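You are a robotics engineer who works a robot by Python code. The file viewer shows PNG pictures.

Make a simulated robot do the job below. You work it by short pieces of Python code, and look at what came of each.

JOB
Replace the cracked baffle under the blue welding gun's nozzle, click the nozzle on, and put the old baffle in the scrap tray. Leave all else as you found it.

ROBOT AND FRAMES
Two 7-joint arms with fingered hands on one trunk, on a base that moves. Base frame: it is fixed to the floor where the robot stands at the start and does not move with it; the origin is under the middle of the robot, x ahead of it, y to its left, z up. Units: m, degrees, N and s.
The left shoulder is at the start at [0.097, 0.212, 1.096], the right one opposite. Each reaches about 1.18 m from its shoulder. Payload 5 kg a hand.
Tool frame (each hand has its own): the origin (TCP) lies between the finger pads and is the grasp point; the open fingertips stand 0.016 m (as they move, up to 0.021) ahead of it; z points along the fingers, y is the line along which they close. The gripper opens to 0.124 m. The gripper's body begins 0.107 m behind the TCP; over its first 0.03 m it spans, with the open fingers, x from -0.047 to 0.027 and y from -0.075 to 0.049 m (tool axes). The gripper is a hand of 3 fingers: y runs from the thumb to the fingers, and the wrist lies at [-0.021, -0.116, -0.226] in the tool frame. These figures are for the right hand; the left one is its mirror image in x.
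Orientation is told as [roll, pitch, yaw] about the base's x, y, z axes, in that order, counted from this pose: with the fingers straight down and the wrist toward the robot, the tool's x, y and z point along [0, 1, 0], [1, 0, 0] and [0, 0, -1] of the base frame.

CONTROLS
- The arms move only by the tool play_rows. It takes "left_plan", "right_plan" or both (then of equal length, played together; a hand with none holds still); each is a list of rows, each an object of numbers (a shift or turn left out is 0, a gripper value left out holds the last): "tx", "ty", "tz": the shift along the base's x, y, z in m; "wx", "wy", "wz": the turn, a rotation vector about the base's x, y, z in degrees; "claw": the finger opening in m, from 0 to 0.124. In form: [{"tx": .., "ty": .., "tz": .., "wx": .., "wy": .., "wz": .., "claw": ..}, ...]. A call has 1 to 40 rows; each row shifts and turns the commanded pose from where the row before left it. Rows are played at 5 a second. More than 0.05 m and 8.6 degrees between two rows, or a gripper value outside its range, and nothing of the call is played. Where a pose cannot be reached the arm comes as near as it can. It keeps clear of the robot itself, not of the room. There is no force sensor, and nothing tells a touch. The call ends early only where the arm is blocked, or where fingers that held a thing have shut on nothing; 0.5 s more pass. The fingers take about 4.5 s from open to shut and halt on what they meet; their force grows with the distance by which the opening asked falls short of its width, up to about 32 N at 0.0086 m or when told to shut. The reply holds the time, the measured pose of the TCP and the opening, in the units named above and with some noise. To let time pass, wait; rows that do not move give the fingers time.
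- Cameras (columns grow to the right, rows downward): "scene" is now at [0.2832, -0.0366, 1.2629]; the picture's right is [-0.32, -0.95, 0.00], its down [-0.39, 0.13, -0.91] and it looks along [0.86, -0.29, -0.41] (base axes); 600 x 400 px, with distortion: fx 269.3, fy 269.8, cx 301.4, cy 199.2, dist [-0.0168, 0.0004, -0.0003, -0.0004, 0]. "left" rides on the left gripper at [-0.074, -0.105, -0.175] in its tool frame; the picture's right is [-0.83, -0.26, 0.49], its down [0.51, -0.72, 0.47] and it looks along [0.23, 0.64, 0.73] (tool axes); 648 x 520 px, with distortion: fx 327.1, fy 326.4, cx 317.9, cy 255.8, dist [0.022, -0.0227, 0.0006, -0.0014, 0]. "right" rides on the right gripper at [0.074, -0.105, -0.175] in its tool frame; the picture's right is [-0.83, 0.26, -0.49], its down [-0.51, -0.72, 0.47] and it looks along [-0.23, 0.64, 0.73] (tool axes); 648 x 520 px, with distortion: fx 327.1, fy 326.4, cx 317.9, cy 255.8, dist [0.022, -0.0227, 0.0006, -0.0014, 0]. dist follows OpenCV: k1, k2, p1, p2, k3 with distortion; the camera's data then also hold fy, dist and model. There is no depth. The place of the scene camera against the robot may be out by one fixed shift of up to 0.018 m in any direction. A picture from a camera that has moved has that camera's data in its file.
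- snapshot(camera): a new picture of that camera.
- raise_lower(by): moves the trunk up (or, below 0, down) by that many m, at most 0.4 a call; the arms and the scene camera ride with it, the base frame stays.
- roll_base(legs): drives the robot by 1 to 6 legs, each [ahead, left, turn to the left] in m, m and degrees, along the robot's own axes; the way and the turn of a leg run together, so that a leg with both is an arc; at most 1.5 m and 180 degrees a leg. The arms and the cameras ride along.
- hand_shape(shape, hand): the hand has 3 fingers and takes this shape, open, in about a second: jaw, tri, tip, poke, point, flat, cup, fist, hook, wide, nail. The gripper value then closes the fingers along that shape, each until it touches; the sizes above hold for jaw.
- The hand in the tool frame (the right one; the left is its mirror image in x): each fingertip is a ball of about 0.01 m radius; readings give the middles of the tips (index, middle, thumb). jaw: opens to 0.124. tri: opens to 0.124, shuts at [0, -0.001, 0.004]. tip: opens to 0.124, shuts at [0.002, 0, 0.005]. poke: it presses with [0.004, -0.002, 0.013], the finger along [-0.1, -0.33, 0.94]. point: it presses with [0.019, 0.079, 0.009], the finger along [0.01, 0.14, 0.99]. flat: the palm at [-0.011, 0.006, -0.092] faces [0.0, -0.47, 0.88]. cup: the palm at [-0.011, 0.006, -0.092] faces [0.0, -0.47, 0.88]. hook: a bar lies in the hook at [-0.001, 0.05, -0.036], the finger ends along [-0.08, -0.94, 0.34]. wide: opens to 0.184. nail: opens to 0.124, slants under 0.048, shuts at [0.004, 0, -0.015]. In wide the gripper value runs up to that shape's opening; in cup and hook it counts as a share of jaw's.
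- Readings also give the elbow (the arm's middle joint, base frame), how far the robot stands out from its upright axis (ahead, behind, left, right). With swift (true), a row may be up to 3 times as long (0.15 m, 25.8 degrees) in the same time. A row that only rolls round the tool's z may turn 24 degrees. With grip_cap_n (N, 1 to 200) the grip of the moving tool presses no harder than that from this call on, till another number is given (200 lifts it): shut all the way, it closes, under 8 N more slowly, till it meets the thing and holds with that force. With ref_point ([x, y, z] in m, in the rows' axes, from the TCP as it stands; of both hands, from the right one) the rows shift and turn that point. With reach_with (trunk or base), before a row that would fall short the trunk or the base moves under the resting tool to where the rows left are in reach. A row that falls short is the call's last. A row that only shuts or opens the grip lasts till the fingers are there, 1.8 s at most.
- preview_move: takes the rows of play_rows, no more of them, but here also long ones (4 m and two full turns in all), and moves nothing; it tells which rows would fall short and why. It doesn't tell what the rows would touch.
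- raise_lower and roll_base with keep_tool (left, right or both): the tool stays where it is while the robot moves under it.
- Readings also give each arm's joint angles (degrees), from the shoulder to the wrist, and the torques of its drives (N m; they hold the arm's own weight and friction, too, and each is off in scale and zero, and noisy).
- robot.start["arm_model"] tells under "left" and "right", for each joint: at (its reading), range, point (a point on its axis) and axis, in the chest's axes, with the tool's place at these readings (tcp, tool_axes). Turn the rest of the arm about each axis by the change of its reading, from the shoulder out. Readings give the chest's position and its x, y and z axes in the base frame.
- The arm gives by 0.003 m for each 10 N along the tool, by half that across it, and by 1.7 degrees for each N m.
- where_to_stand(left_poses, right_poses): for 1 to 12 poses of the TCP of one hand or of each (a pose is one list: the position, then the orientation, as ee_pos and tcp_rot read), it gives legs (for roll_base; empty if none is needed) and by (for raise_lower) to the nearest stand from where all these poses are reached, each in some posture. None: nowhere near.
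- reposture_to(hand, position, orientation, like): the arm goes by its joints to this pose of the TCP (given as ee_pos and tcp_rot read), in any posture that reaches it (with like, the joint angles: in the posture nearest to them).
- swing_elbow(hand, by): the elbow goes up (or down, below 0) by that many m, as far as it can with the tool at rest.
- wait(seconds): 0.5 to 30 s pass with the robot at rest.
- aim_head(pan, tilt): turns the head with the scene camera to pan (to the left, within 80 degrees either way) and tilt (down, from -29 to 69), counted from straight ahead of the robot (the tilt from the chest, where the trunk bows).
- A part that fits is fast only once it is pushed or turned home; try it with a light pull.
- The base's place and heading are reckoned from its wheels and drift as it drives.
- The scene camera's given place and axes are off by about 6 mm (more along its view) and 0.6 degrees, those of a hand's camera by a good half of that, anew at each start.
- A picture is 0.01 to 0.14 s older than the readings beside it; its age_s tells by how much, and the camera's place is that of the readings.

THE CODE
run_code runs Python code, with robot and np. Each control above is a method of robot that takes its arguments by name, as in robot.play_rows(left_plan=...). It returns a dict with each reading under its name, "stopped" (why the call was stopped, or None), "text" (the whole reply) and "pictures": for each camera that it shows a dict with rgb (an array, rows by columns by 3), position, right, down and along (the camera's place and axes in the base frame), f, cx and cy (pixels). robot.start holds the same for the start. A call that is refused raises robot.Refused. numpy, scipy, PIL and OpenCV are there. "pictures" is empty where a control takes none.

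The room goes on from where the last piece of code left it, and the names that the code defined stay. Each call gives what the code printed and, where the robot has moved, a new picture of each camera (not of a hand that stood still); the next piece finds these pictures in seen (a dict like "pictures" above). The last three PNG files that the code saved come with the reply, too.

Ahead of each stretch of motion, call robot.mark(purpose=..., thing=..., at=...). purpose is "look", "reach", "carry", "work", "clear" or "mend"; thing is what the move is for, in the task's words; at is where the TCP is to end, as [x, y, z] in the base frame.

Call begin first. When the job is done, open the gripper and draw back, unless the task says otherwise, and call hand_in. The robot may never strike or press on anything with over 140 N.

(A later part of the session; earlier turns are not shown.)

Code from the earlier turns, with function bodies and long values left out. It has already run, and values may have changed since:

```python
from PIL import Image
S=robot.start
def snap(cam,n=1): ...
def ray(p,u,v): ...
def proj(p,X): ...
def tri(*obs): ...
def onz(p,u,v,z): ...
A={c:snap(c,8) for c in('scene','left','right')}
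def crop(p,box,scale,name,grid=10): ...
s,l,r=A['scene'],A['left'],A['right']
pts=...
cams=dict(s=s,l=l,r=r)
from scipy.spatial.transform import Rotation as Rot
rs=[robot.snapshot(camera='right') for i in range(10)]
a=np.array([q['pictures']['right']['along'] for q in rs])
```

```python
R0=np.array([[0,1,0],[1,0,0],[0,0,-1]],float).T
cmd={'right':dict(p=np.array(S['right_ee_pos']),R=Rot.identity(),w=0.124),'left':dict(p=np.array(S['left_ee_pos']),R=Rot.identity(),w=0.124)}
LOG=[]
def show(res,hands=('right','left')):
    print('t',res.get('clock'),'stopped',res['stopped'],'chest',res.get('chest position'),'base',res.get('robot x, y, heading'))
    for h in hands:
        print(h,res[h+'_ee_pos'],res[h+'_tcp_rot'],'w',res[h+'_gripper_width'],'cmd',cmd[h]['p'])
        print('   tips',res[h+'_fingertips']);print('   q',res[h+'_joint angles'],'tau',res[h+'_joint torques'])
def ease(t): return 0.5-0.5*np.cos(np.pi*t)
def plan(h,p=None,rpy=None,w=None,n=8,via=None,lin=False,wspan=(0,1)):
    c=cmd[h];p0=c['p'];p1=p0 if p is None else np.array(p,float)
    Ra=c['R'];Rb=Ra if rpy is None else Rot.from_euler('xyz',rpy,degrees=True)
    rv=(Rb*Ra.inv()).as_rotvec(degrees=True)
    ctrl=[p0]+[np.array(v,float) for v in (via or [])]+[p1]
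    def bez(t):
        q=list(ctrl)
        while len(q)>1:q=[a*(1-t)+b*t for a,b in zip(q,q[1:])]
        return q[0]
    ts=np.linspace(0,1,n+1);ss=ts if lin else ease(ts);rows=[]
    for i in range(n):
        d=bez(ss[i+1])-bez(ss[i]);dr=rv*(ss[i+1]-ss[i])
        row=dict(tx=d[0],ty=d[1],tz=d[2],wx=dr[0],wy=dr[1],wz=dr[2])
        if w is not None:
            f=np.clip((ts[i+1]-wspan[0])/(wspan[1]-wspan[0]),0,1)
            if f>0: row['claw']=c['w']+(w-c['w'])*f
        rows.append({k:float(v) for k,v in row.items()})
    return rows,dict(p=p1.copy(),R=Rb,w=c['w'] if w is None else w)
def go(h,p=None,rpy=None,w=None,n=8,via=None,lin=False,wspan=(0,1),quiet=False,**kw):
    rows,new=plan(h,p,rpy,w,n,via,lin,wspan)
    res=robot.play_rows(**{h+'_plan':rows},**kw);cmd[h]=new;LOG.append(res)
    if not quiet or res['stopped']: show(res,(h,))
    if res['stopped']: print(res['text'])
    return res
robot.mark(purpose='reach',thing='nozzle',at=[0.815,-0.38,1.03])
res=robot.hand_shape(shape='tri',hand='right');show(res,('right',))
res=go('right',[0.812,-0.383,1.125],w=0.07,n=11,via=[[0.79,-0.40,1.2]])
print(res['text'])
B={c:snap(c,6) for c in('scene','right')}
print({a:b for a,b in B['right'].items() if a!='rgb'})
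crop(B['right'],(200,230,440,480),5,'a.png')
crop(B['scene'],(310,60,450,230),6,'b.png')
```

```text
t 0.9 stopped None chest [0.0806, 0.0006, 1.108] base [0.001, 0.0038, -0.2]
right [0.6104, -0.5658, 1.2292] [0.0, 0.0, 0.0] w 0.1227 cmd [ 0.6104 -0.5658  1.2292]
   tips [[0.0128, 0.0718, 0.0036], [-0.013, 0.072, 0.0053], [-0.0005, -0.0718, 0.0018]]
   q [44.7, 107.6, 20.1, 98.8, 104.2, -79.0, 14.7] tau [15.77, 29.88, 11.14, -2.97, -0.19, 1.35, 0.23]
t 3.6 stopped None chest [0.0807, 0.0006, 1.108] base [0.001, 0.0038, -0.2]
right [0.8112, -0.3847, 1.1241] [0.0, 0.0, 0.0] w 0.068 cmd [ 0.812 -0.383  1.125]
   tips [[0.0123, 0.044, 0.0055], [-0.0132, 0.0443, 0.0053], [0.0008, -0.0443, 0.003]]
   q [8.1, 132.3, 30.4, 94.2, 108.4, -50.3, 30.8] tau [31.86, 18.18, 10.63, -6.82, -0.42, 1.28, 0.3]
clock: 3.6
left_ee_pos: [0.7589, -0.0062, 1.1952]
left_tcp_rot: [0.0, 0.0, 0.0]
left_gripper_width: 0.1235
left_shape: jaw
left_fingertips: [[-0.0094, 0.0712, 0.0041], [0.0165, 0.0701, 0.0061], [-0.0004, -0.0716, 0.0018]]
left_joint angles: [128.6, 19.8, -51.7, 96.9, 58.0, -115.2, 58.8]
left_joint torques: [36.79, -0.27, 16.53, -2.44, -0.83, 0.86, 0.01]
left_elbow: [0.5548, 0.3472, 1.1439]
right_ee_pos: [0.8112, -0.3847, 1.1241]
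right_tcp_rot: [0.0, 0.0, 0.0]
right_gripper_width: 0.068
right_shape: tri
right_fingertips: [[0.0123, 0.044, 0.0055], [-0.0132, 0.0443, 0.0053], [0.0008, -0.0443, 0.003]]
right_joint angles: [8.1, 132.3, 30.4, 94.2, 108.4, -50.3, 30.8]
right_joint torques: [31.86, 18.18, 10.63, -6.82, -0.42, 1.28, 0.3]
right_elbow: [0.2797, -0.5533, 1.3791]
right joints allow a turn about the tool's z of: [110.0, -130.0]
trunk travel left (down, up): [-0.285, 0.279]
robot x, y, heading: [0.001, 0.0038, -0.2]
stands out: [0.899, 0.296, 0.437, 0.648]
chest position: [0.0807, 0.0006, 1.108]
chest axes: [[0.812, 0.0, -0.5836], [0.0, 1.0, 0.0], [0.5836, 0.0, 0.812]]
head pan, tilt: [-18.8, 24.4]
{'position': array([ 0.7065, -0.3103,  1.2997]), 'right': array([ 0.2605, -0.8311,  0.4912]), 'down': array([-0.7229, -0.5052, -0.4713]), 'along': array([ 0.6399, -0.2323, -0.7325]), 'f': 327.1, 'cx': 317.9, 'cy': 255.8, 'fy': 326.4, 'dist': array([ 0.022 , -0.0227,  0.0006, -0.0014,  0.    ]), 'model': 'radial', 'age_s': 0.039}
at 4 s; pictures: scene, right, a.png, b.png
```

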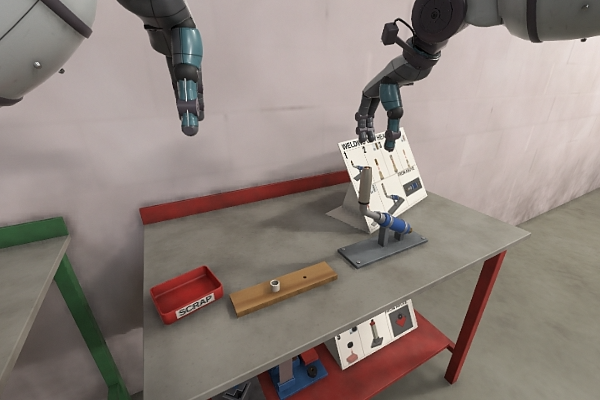

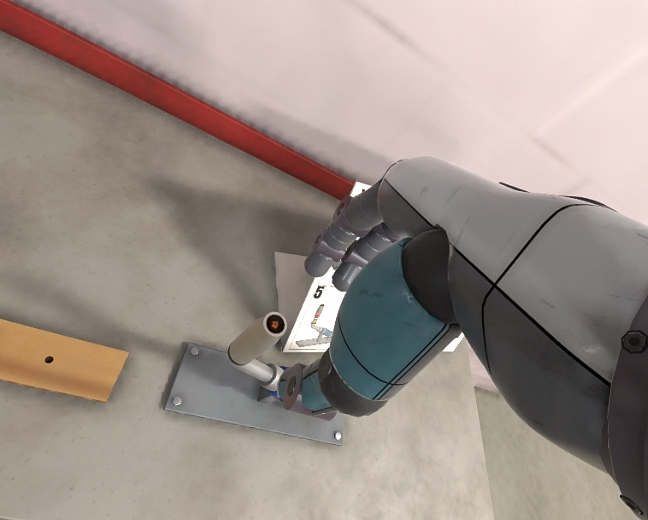

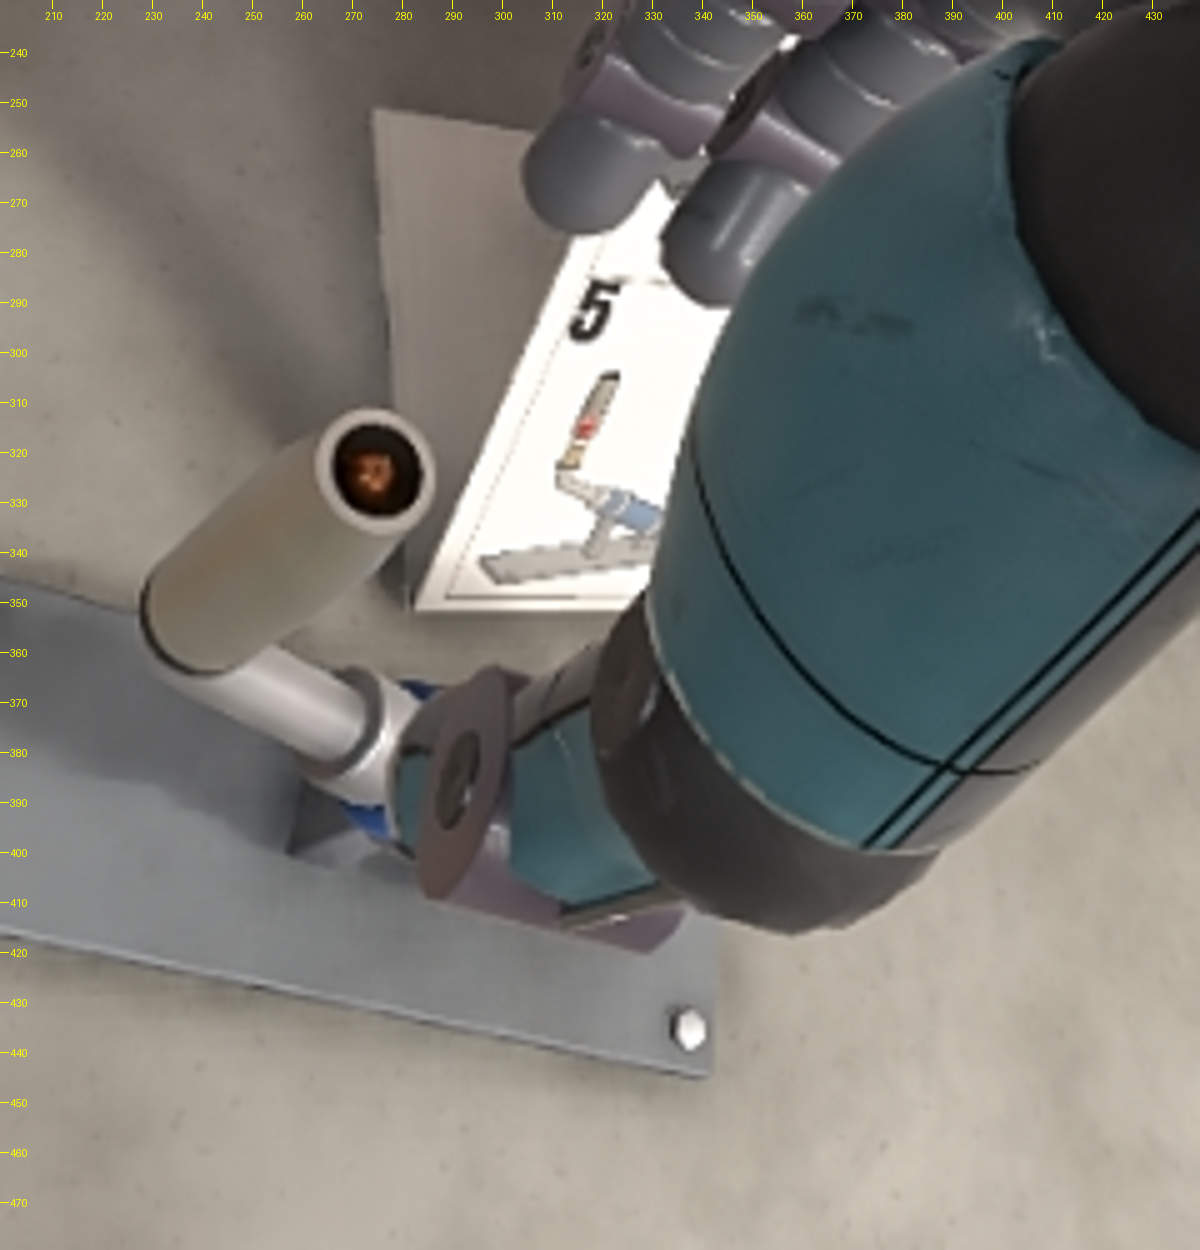

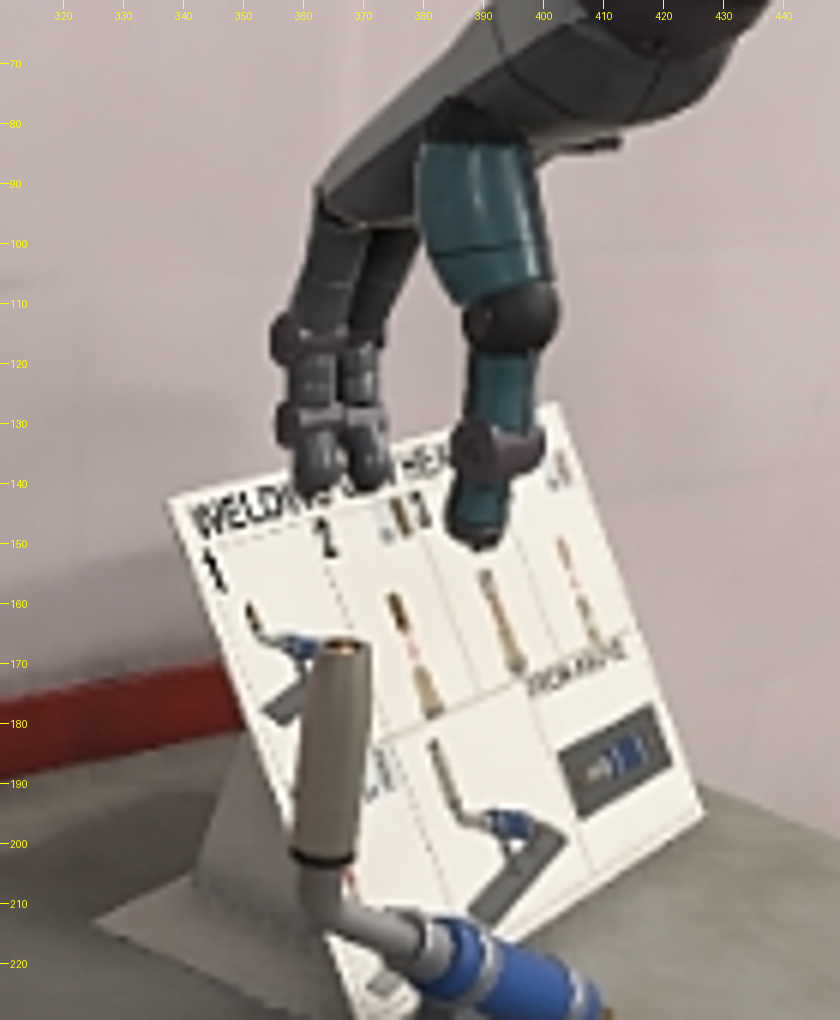

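```python
crop(B['right'],(30,320,220,430),6,'a.png')
def tipsW(res,h):
    R=Rot.from_euler('xyz',res[h+'_tcp_rot'],degrees=True).as_matrix()@R0
    return np.array(res[h+'_ee_pos'])+np.array(res[h+'_fingertips'])@R.T
resB=res
print(proj(B['right'],tipsW(res,'right')),proj(B['scene'],tipsW(res,'right')),proj(B['scene'],tipsW(res,'left')),proj(A['left'],tipsW(S,'left')),proj(A['right'],tipsW(S,'right')),proj(A['scene'],tipsW(S,'right')))
crop(B['right'],(215,240,365,380),8,'b.png')
crop(A['left'],(230,180,390,490),4,'c.png')
print(tri((A['right'],177.8,156.9),(B['right'],274.6,323.7)))
```

```text
[[319.7782 268.2382]
 [347.8943 284.479 ]
 [298.7673 392.279 ]] [[356.724  142.6583]
 [365.8753 141.8244]
 [382.0311 149.7881]] [[195.2865 120.1618]
 [180.3807 122.0981]
 [186.0359 133.0439]] [[303.4863 241.8871]
 [278.8028 260.5465]
 [351.6813 443.811 ]] [[330.4224 241.5277]
 [356.0241 255.9454]
 [282.6794 443.4038]] [[490.9284 100.3481]
 [499.3691 100.0581]
 [584.5981 105.8589]]
(array([ 0.8328, -0.3734,  1.0522]), [0.0004, 0.0004])
at 4 s; pictures: a.png, b.png, c.png
```

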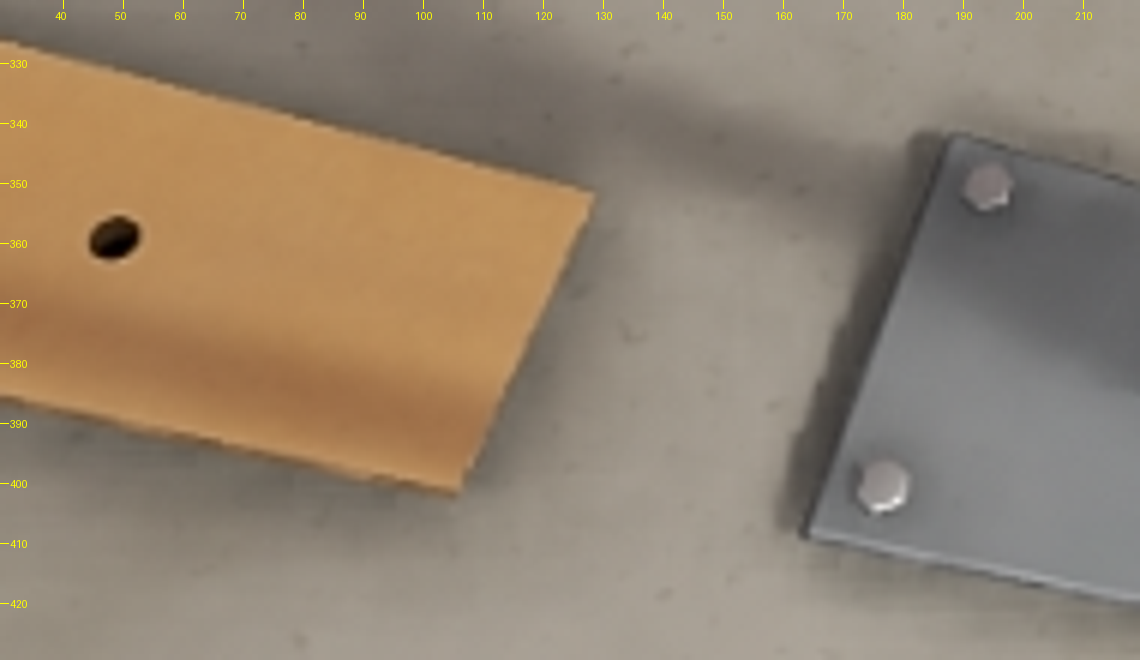

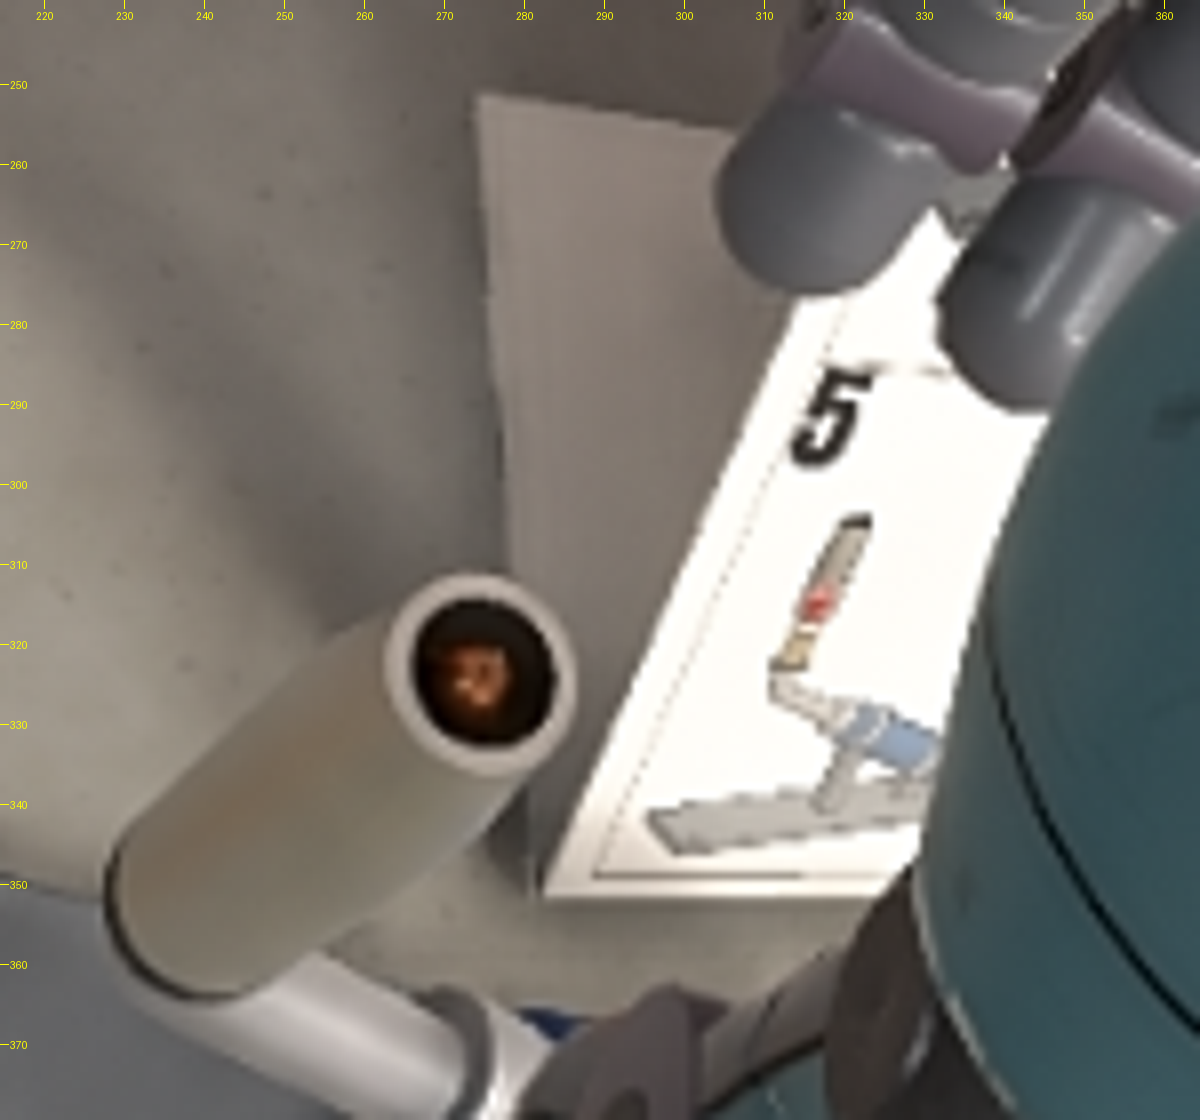

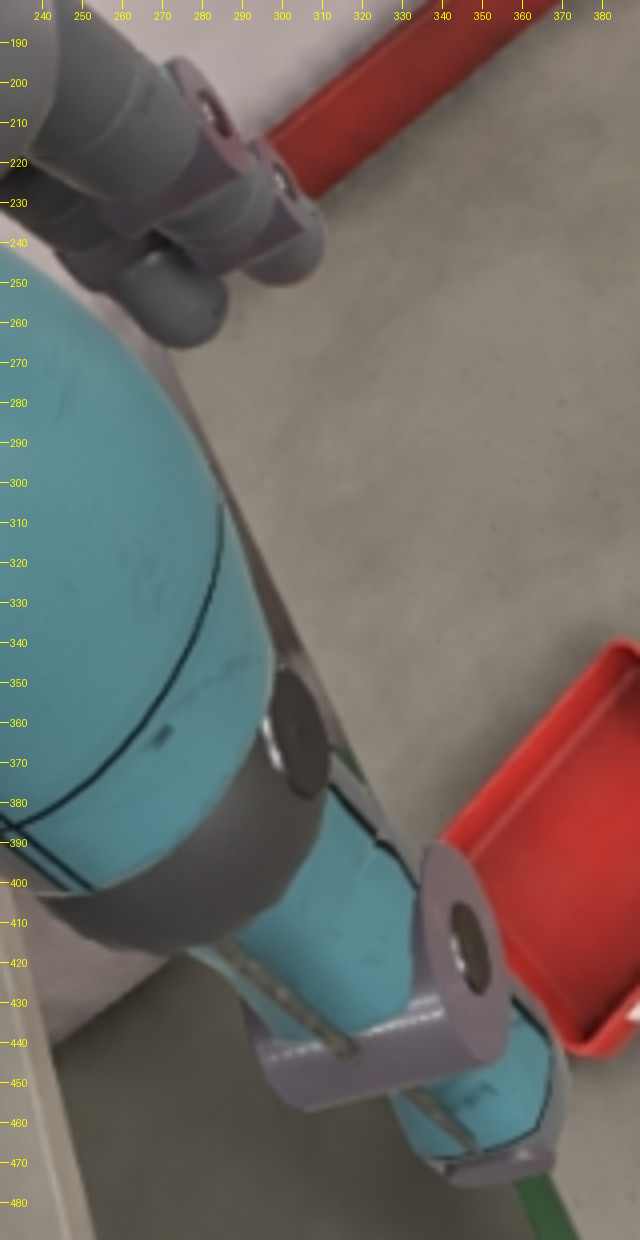

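```python
from scipy.optimize import least_squares
for D in (A,B):
    for c in D: D[c]['cam']=c
OBS=[] # (name,pic,u,v,sigma)
for k,v in pts.items():
    if k=='ring':continue
    for c,uv in v.items(): OBS.append((k,cams[c],*uv,0.3 if k in('hole','noz','baf') or k.startswith('bolt') else 0.7))
b=B['right']
for k,uv,sg in [('hole',(48.6,359.1),.3),('bFR',(128.8,351.7),.7),('bNR',(106,401),.7),('boltFL',(194.1,350.6),.3),('boltNL',(176.8,400.3),.3),('boltNR',(337.3,435.1),.3),('signbase',(274,251),.7),('noz',(274.7,323.6),.3),('signBL',(282,351.6),.7)]:
    OBS.append((k,b,*uv,sg))
OBS.append(('signBL',s,370,233,.7))
KN=[] # known points: (pic,X,u,v,sigma)
tw=tipsW(resB,'right');tl=tipsW(S,'left');t0=tipsW(S,'right')
KN+=[(b,tw[0],316.3,264.2,1.3),(b,tw[1],343.5,279,1.3),(l,tl[0],299,239.5,1.3),(l,tl[1],274.7,254.8,1.3),
     (s,tw[0],362.3,137.7,.8),(s,tw[1],371,137.3,.8),(s,tw[2],389,146.3,1.),(s,tl[2],189.7,128.3,1.5),(s,tl[0],198.3,115,1.2),(s,t0[0],503,93,1.5),(s,t0[1],511.3,93.5,1.5)]
CI={'scene':0,'right':1,'left':2}
def corr(p,x=None):
    x=CAL if x is None else x
    c=x[CI[p['cam']]*7:][:7]
    M=np.stack([p['right'],p['down'],p['along']],1)
    U,_,Vt=np.linalg.svd(M);M=U@Vt
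    M2=M@Rot.from_rotvec(c[3:6],degrees=True).as_matrix()
    q=dict(p);q['position']=p['position']+M@c[:3]*1e-3
    q['right'],q['down'],q['along']=M2.T
    q['f']=p['f']*(1+c[6]/100);q['fy']=p['fy']*(1+c[6]/100)
    return q
def ba(verbose=True):
    global CAL,PT,COV
    names=sorted({o[0] for o in OBS})
    X0=[tri(*[(o[1],o[2],o[3]) for o in OBS if o[0]==n])[0] for n in names]
    sg=np.array([11,11,13,.5,.5,.5,.3]+[2.2,2.2,3,.3,.3,.3,.3]*2+[2.])
    def f(x):
        P=x[22:].reshape(-1,3)*1e-3;out=[x[:22]/sg];cache={}
        def cp(p):
            if id(p) not in cache:cache[id(p)]=corr(p,x)
            return cache[id(p)]
        for n,p,u,v,g in OBS: out.append((proj(cp(p),P[names.index(n)])[0]-[u,v])/g)
        for p,X,u,v,g in KN: out.append((proj(cp(p),X+[0,0,x[21]*1e-3])[0]-[u,v])/g)
        return np.concatenate(out)
    so=least_squares(f,np.r_[np.zeros(22),np.ravel(X0)*1e3],loss='soft_l1',f_scale=2)
    CAL=so.x[:22];PT=dict(zip(names,so.x[22:].reshape(-1,3)*1e-3))
    sd=np.sqrt(np.diag(np.linalg.inv(so.jac.T@so.jac)))
    if verbose:
        print(CAL[:21].reshape(3,7),CAL[21]);print(sd[:21].reshape(3,7))
        for i,n in enumerate(names):print(n,PT[n],sd[22+3*i:][:3].round(1))
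        rr=so.fun[22:].reshape(-1,2);print('rms',np.sqrt((rr**2).mean()))
        for o,e in zip(OBS+[('kn',k[0]) for k in KN],rr):
            if np.abs(e).max()>1.5:print('  big',o[0],o[1]['cam'],e)
ba()
```

```text
[[-0.3246  4.0329  9.296  -0.2519 -0.9247 -0.1192  0.1281]
 [ 4.3528  1.969  -2.9643 -0.1535 -0.3824  0.1362 -0.2491]
 [ 2.3189  1.3718  1.3244 -0.3296  0.1304  0.0018  0.0676]] 0.5626665595825872
[[2.7086 2.9233 2.4974 0.2428 0.2333 0.1572 0.3003]
 [1.2072 1.1152 1.9885 0.1596 0.1556 0.1338 0.297 ]
 [1.4466 1.3873 2.2331 0.2018 0.1929 0.1679 0.2868]]
bFL [ 0.7775 -0.0225  0.8114] [2.1 1.3 4.1]
bFR [ 0.8202 -0.2699  0.814 ] [1.6 1.2 2.8]
bNL [ 0.7172 -0.0332  0.8144] [1.8 1.3 3.8]
bNR [ 0.7611 -0.2806  0.8136] [1.5 1.2 2.7]
baf [ 0.762  -0.1239  0.8311] [1.5 1.  2.8]
boltFL [ 0.8557 -0.3416  0.814 ] [1.5 1.2 2.4]
boltNL [ 0.7912 -0.3533  0.812 ] [1.5 1.2 2.3]
boltNR [ 0.8338 -0.5952  0.8127] [1.8 1.6 2.4]
hole [ 0.7777 -0.2011  0.8136] [1.4 1.1 2.5]
noz [ 0.8283 -0.3754  1.0559] [1.2 0.8 1.9]
signBL [ 0.917  -0.4671  0.8031] [2.8 2.3 4.6]
signTL [ 1.0519 -0.4021  1.0644] [3.9 1.4 3. ]
signbase [ 1.0886 -0.3825  0.8034] [3.  1.5 3.8]
rms 0.4284856342968755
at 4 s; pictures: none, as the robot has not moved
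```

```python
from PIL import ImageDraw
def circ(c,rad,ax=(0,0,1),n=60):
    ax=np.array(ax,float);ax/=np.linalg.norm(ax);e1=np.cross([0,1,0],ax);e1/=np.linalg.norm(e1);e2=np.cross(ax,e1)
    t=np.linspace(0,2*np.pi,n);return np.array(c)+rad*(np.outer(np.cos(t),e1)+np.outer(np.sin(t),e2))
def over(p,box,scale,name,curves,cal=True):
    crop(p,box,scale,name);im=Image.open(name);d=ImageDraw.Draw(im);q=corr(p) if cal else p
    for c in curves:
        uv=(proj(q,c)-box[:2]+0.5)*scale
        for a in uv: d.ellipse([a[0]-1,a[1]-1,a[0]+1,a[1]+1],fill=(0,255,0))
    im.save(name)
G=PT['noz'].copy()
cv=[circ(G,0.0105),circ(G-[0,0,.028],0.0135),circ(G-[0,0,.088],0.0135)]
over(b,(215,295,305,380),10,'a.png',cv);over(r,(140,140,205,220),10,'b.png',cv);over(s,(340,155,390,215),14,'c.png',cv)
```

```text
at 4 s; pictures: a.png, b.png, c.png
```

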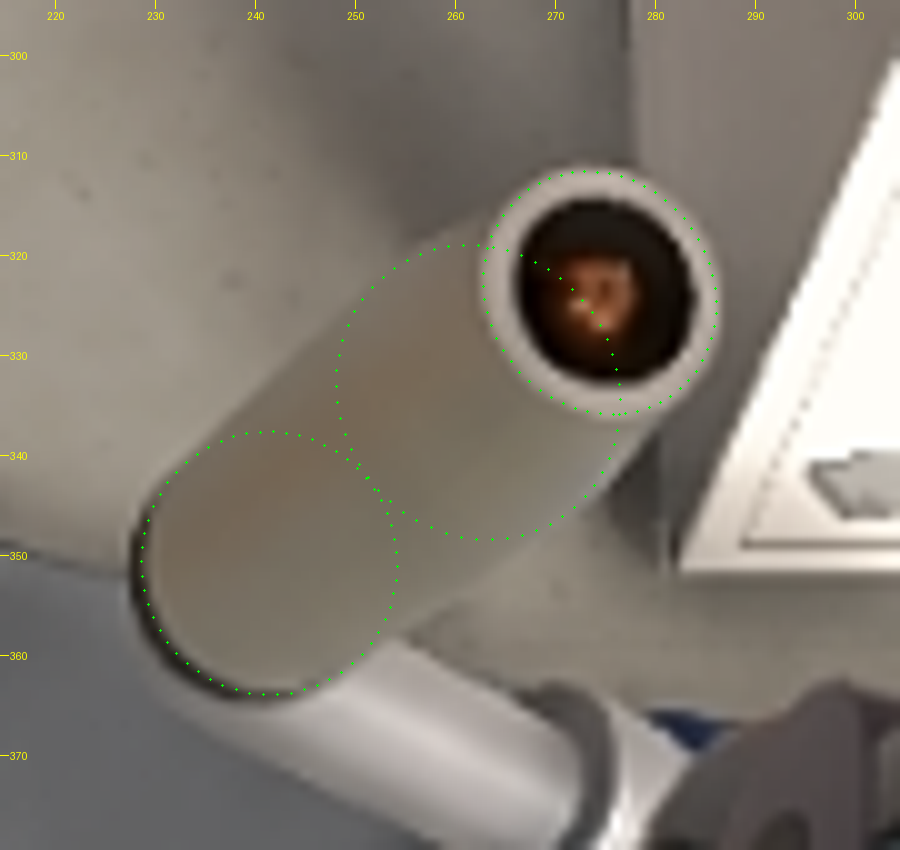

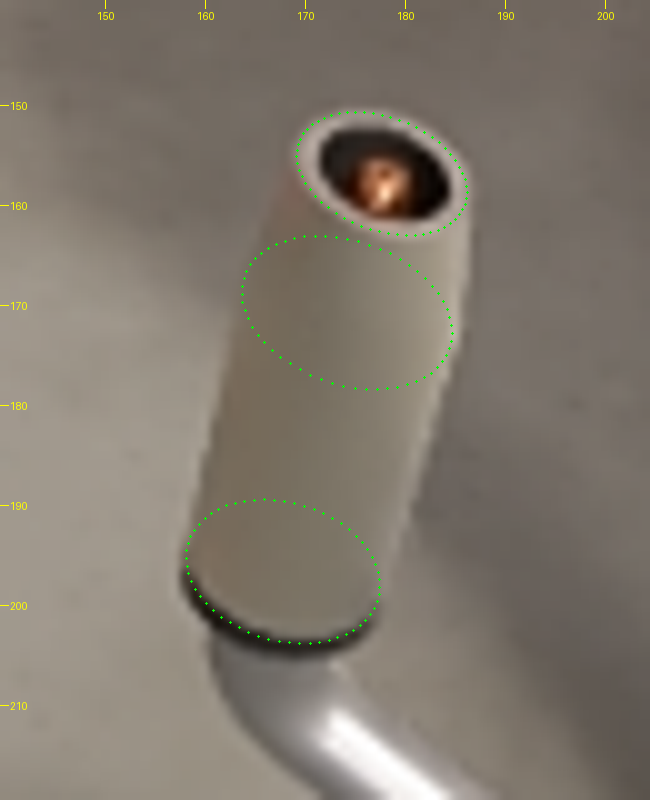

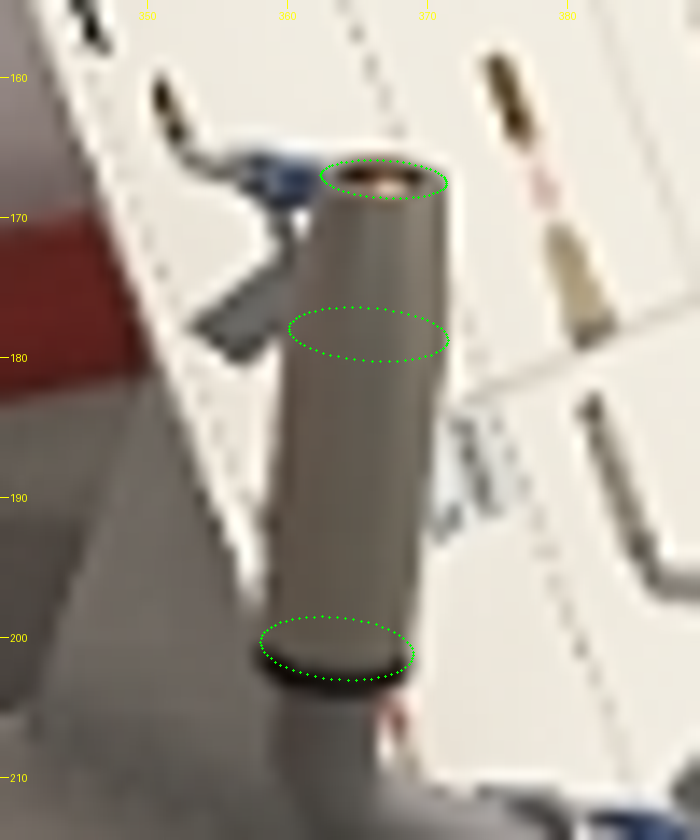

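```python
def go2(R,L,n,**kw):
    rr,nr=plan('right',n=n,**R);rl,nl=plan('left',n=n,**L)
    res=robot.play_rows(right_plan=rr,left_plan=rl,**kw);cmd['right']=nr;cmd['left']=nl;LOG.append(res);show(res)
    if res['stopped']:print(res['text'])
    return res
def shots(cs=('scene','right','left'),n=6):
    D={c:snap(c,n) for c in cs}
    for c in D:D[c]['cam']=c
    return D
res=robot.hand_shape(shape='tri',hand='left')
res=go2(dict(p=[0.8268,-0.375,1.02],w=0.05,via=[[0.8268,-0.375,1.10],[0.8268,-0.375,1.07]],wspan=(0.4,1)),dict(p=[0.75,-0.185,1.10],rpy=[0,0,-40],w=0.05),n=10)
C=shots();resC=res
cv=[circ(G,0.0105),circ(G-[0,0,.025],0.014),circ(G-[0,0,.085],0.014)]
over(C['right'],(250,250,390,400),7,'a.png',cv+[tipsW(res,'right')])
uv=proj(corr(C['left']),G-[0,0,.04])[0].astype(int);print(uv)
over(C['left'],(uv[0]-70,uv[1]-80,uv[0]+70,uv[1]+70),7,'b.png',cv+[tipsW(res,'right')])
over(C['scene'],(325,125,415,225),10,'c.png',cv+[tipsW(res,'right')])
```

```text
t 6.9 stopped None chest [0.0801, 0.0009, 1.1084] base [0.001, 0.0038, -0.2]
right [0.8255, -0.3753, 1.0215] [0.0, 0.0, 0.0] w 0.0512 cmd [ 0.8268 -0.375   1.02  ]
   tips [[0.0119, 0.0347, 0.0045], [-0.0137, 0.0344, 0.0037], [-0.0005, -0.0363, 0.0032]]
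   q [2.2, 133.2, 26.2, 98.0, 101.0, -40.2, 38.4] tau [33.02, 16.93, 10.89, -6.58, -0.3, 1.19, 0.14]
left [0.7492, -0.1844, 1.0984] [0.2, -0.2, -39.9] w 0.0531 cmd [ 0.75  -0.185  1.1  ]
   tips [[-0.0119, 0.0337, 0.0052], [0.0125, 0.0355, 0.0045], [0.0001, -0.0378, 0.004]]
   q [128.1, 13.2, -64.7, 91.8, 70.4, -86.1, 35.4] tau [37.8, 0.12, 19.21, -1.69, -0.55, 1.33, 0.13]
[377 165]
at 7 s; pictures: scene, right, left, a.png, b.png, c.png
```

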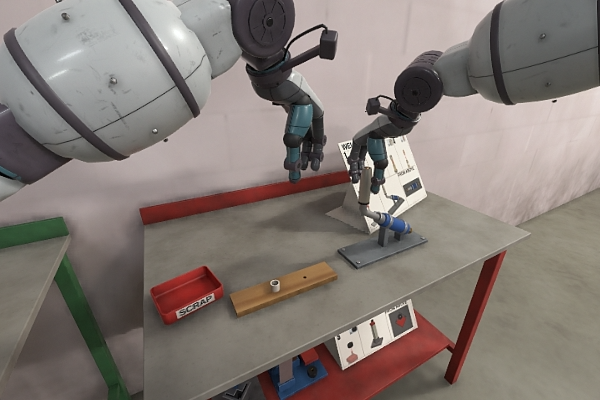

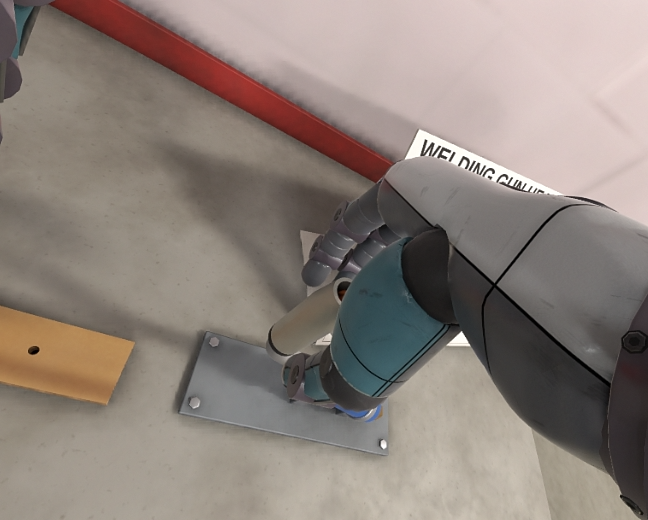

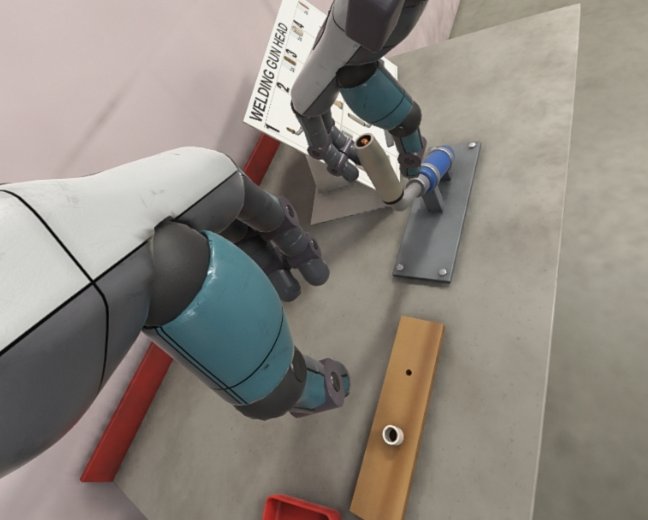

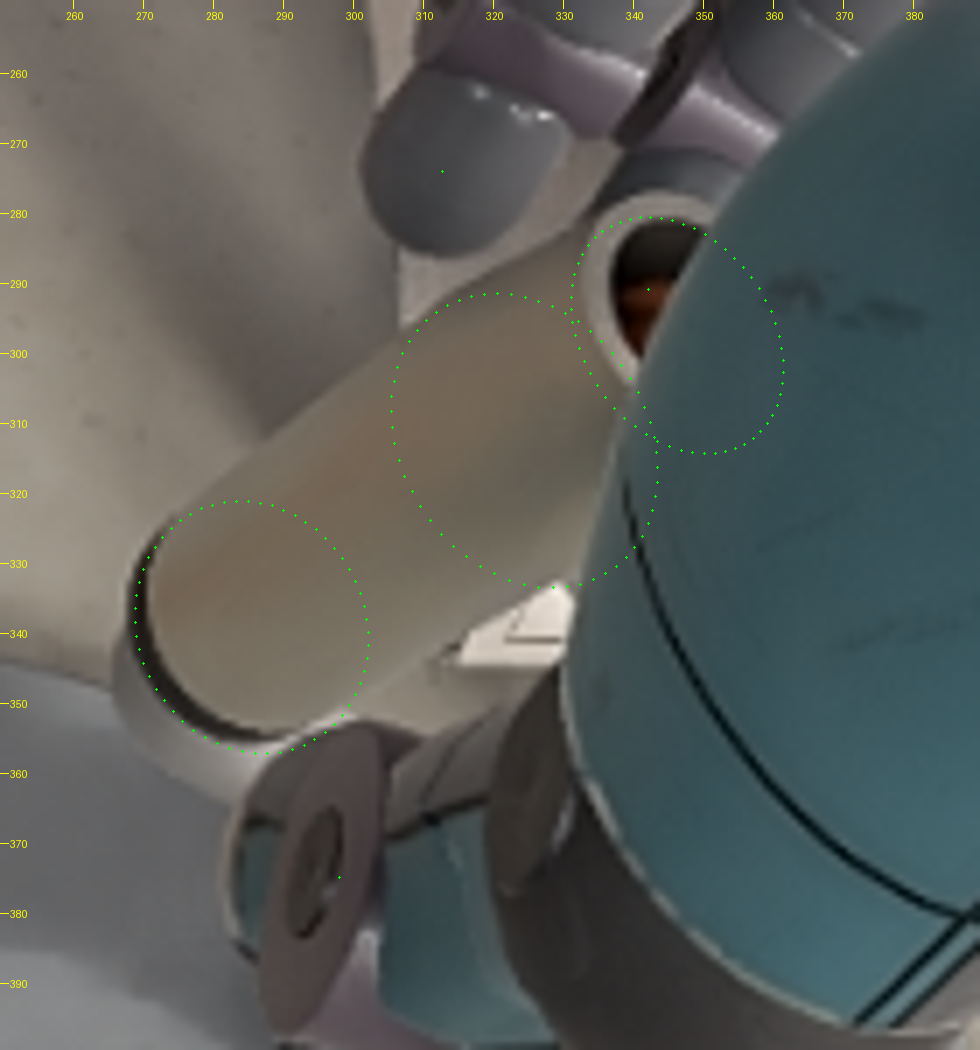

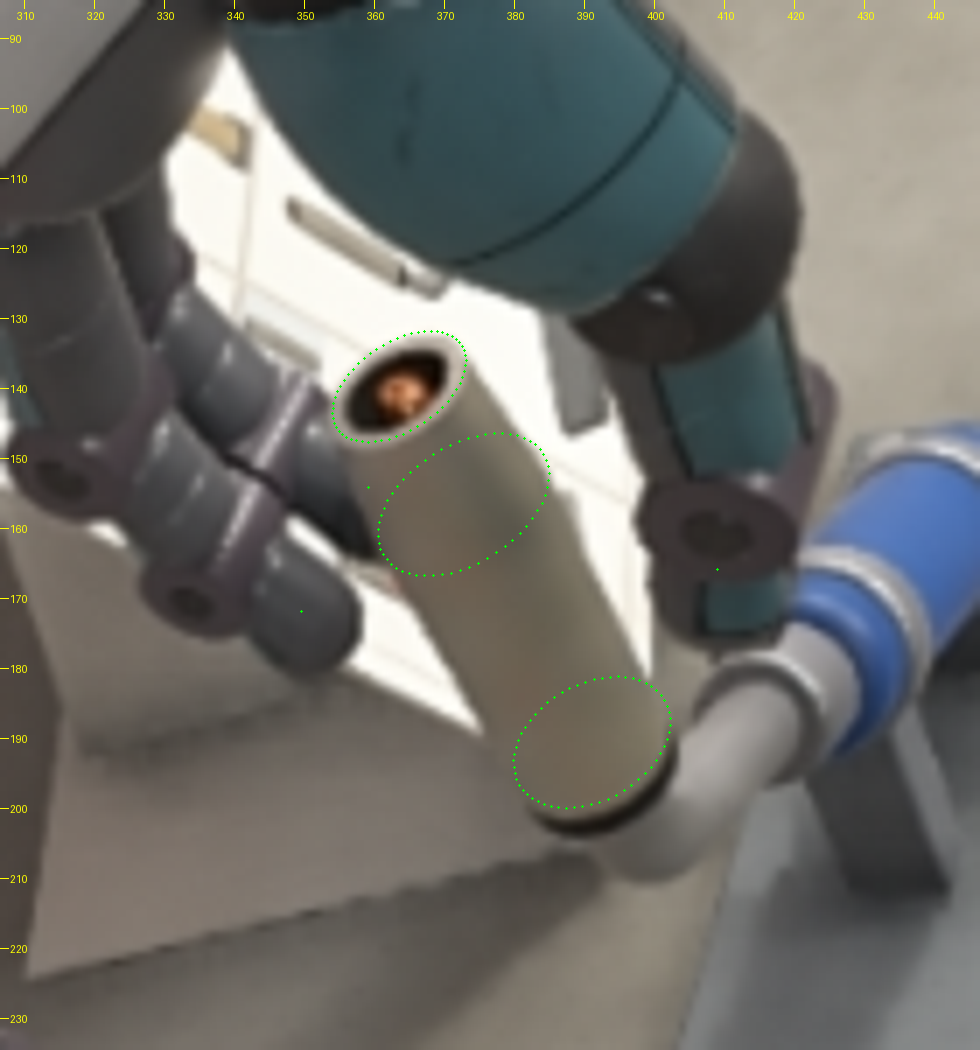

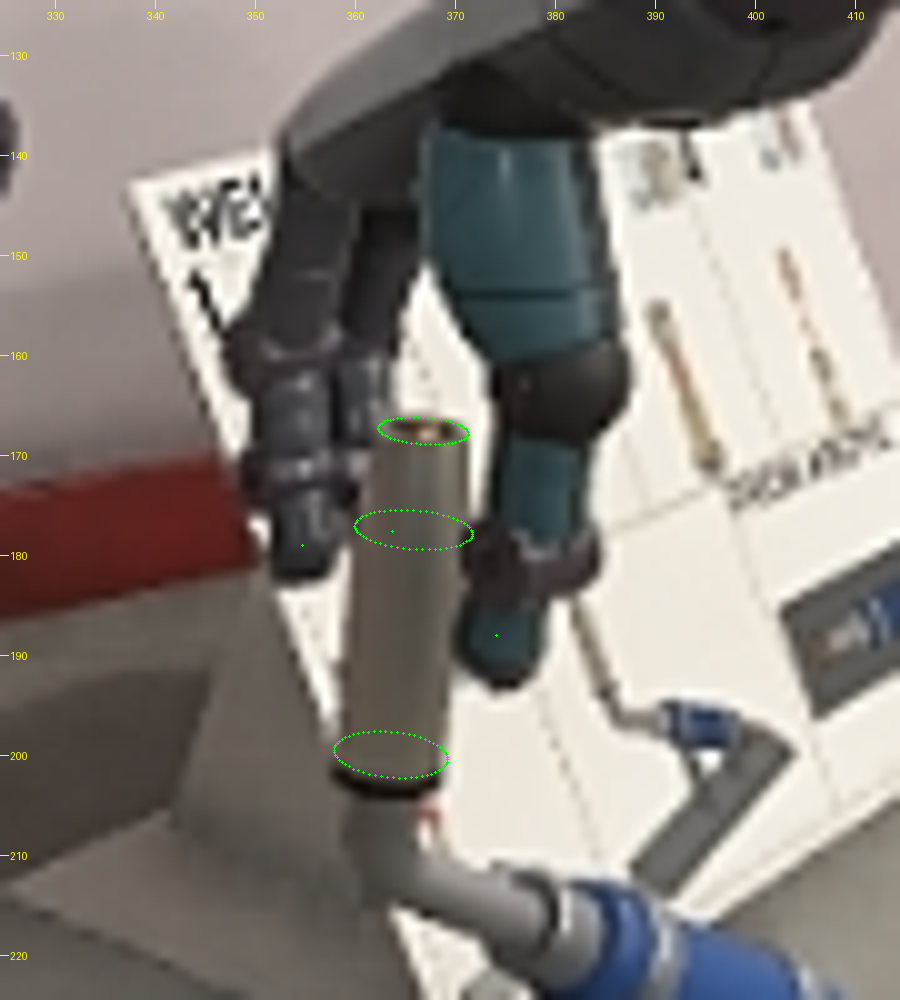

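```python
def toolR(res,h): return Rot.from_euler('xyz',res[h+'_tcp_rot'],degrees=True).as_matrix()@R0
for D,rs_ in ((A,S),(B,resB),(C,resC)):
    for h in('right','left'):
        if h in D:
            R=toolR(rs_,h);print(h,R.T@(D[h]['position']-rs_[h+'_ee_pos']),R.T@D[h]['along'],R.T@D[h]['right'],D[h]['position'])
print(C['scene']['position'],C['scene']['along'])
def sheet(p,names,name,half=12,sc=12):
    q=corr(p);ims=[]
    for n in names:
        uv=proj(q,PT[n])[0];u,v=np.round(uv).astype(int)
        if not(3<u<p['rgb'].shape[1]-3 and 3<v<p['rgb'].shape[0]-3):continue
        crop(p,(u-half,v-half,u+half+1,v+half+1),sc,'/tmp/t.png',grid=5);im=Image.open('/tmp/t.png').copy();d=ImageDraw.Draw(im)
        a=(uv-[u-half,v-half]+0.5)*sc;d.ellipse([a[0]-2,a[1]-2,a[0]+2,a[1]+2],fill=(0,255,0));d.text((40,im.height-14),'%s %.1f %.1f'%(n,*uv),fill=(0,255,255));ims.append(im)
    W=ims[0].width;out=Image.new('RGB',(W*4,W*((len(ims)+3)//4)))
    for i,im in enumerate(ims):out.paste(im,(i%4*W,i//4*W))
    out.save(name)
sheet(C['right'],PT,'a.png');sheet(C['left'],PT,'b.png')
crop(C['left'],(235,0,345,140),8,'c.png')
```

```text
right [ 0.0717 -0.1053 -0.1739] [-0.2319  0.6409  0.7317] [-0.8303  0.2614 -0.4922] [ 0.5051 -0.4941  1.4031]
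left [-0.0731 -0.1051 -0.1738] [0.2319 0.6413 0.7314] [-0.8309 -0.2604  0.4917] [ 0.6538 -0.0793  1.3689]
right [ 0.0744 -0.1047 -0.1756] [-0.2323  0.6399  0.7325] [-0.8311  0.2605 -0.4912] [ 0.7065 -0.3103  1.2997]
right [ 0.0728 -0.1031 -0.1738] [-0.2307  0.6417  0.7315] [-0.8298  0.2628 -0.4922] [ 0.7224 -0.3025  1.1953]
left [-0.0742 -0.1045 -0.1747] [0.2323 0.6408 0.7318] [-0.8296 -0.2623  0.4929] [ 0.6206 -0.1744  1.2725]
[ 0.2826 -0.0363  1.2635] [ 0.8626 -0.2931 -0.4123]
at 7 s; pictures: t.png, b.png, c.png
```

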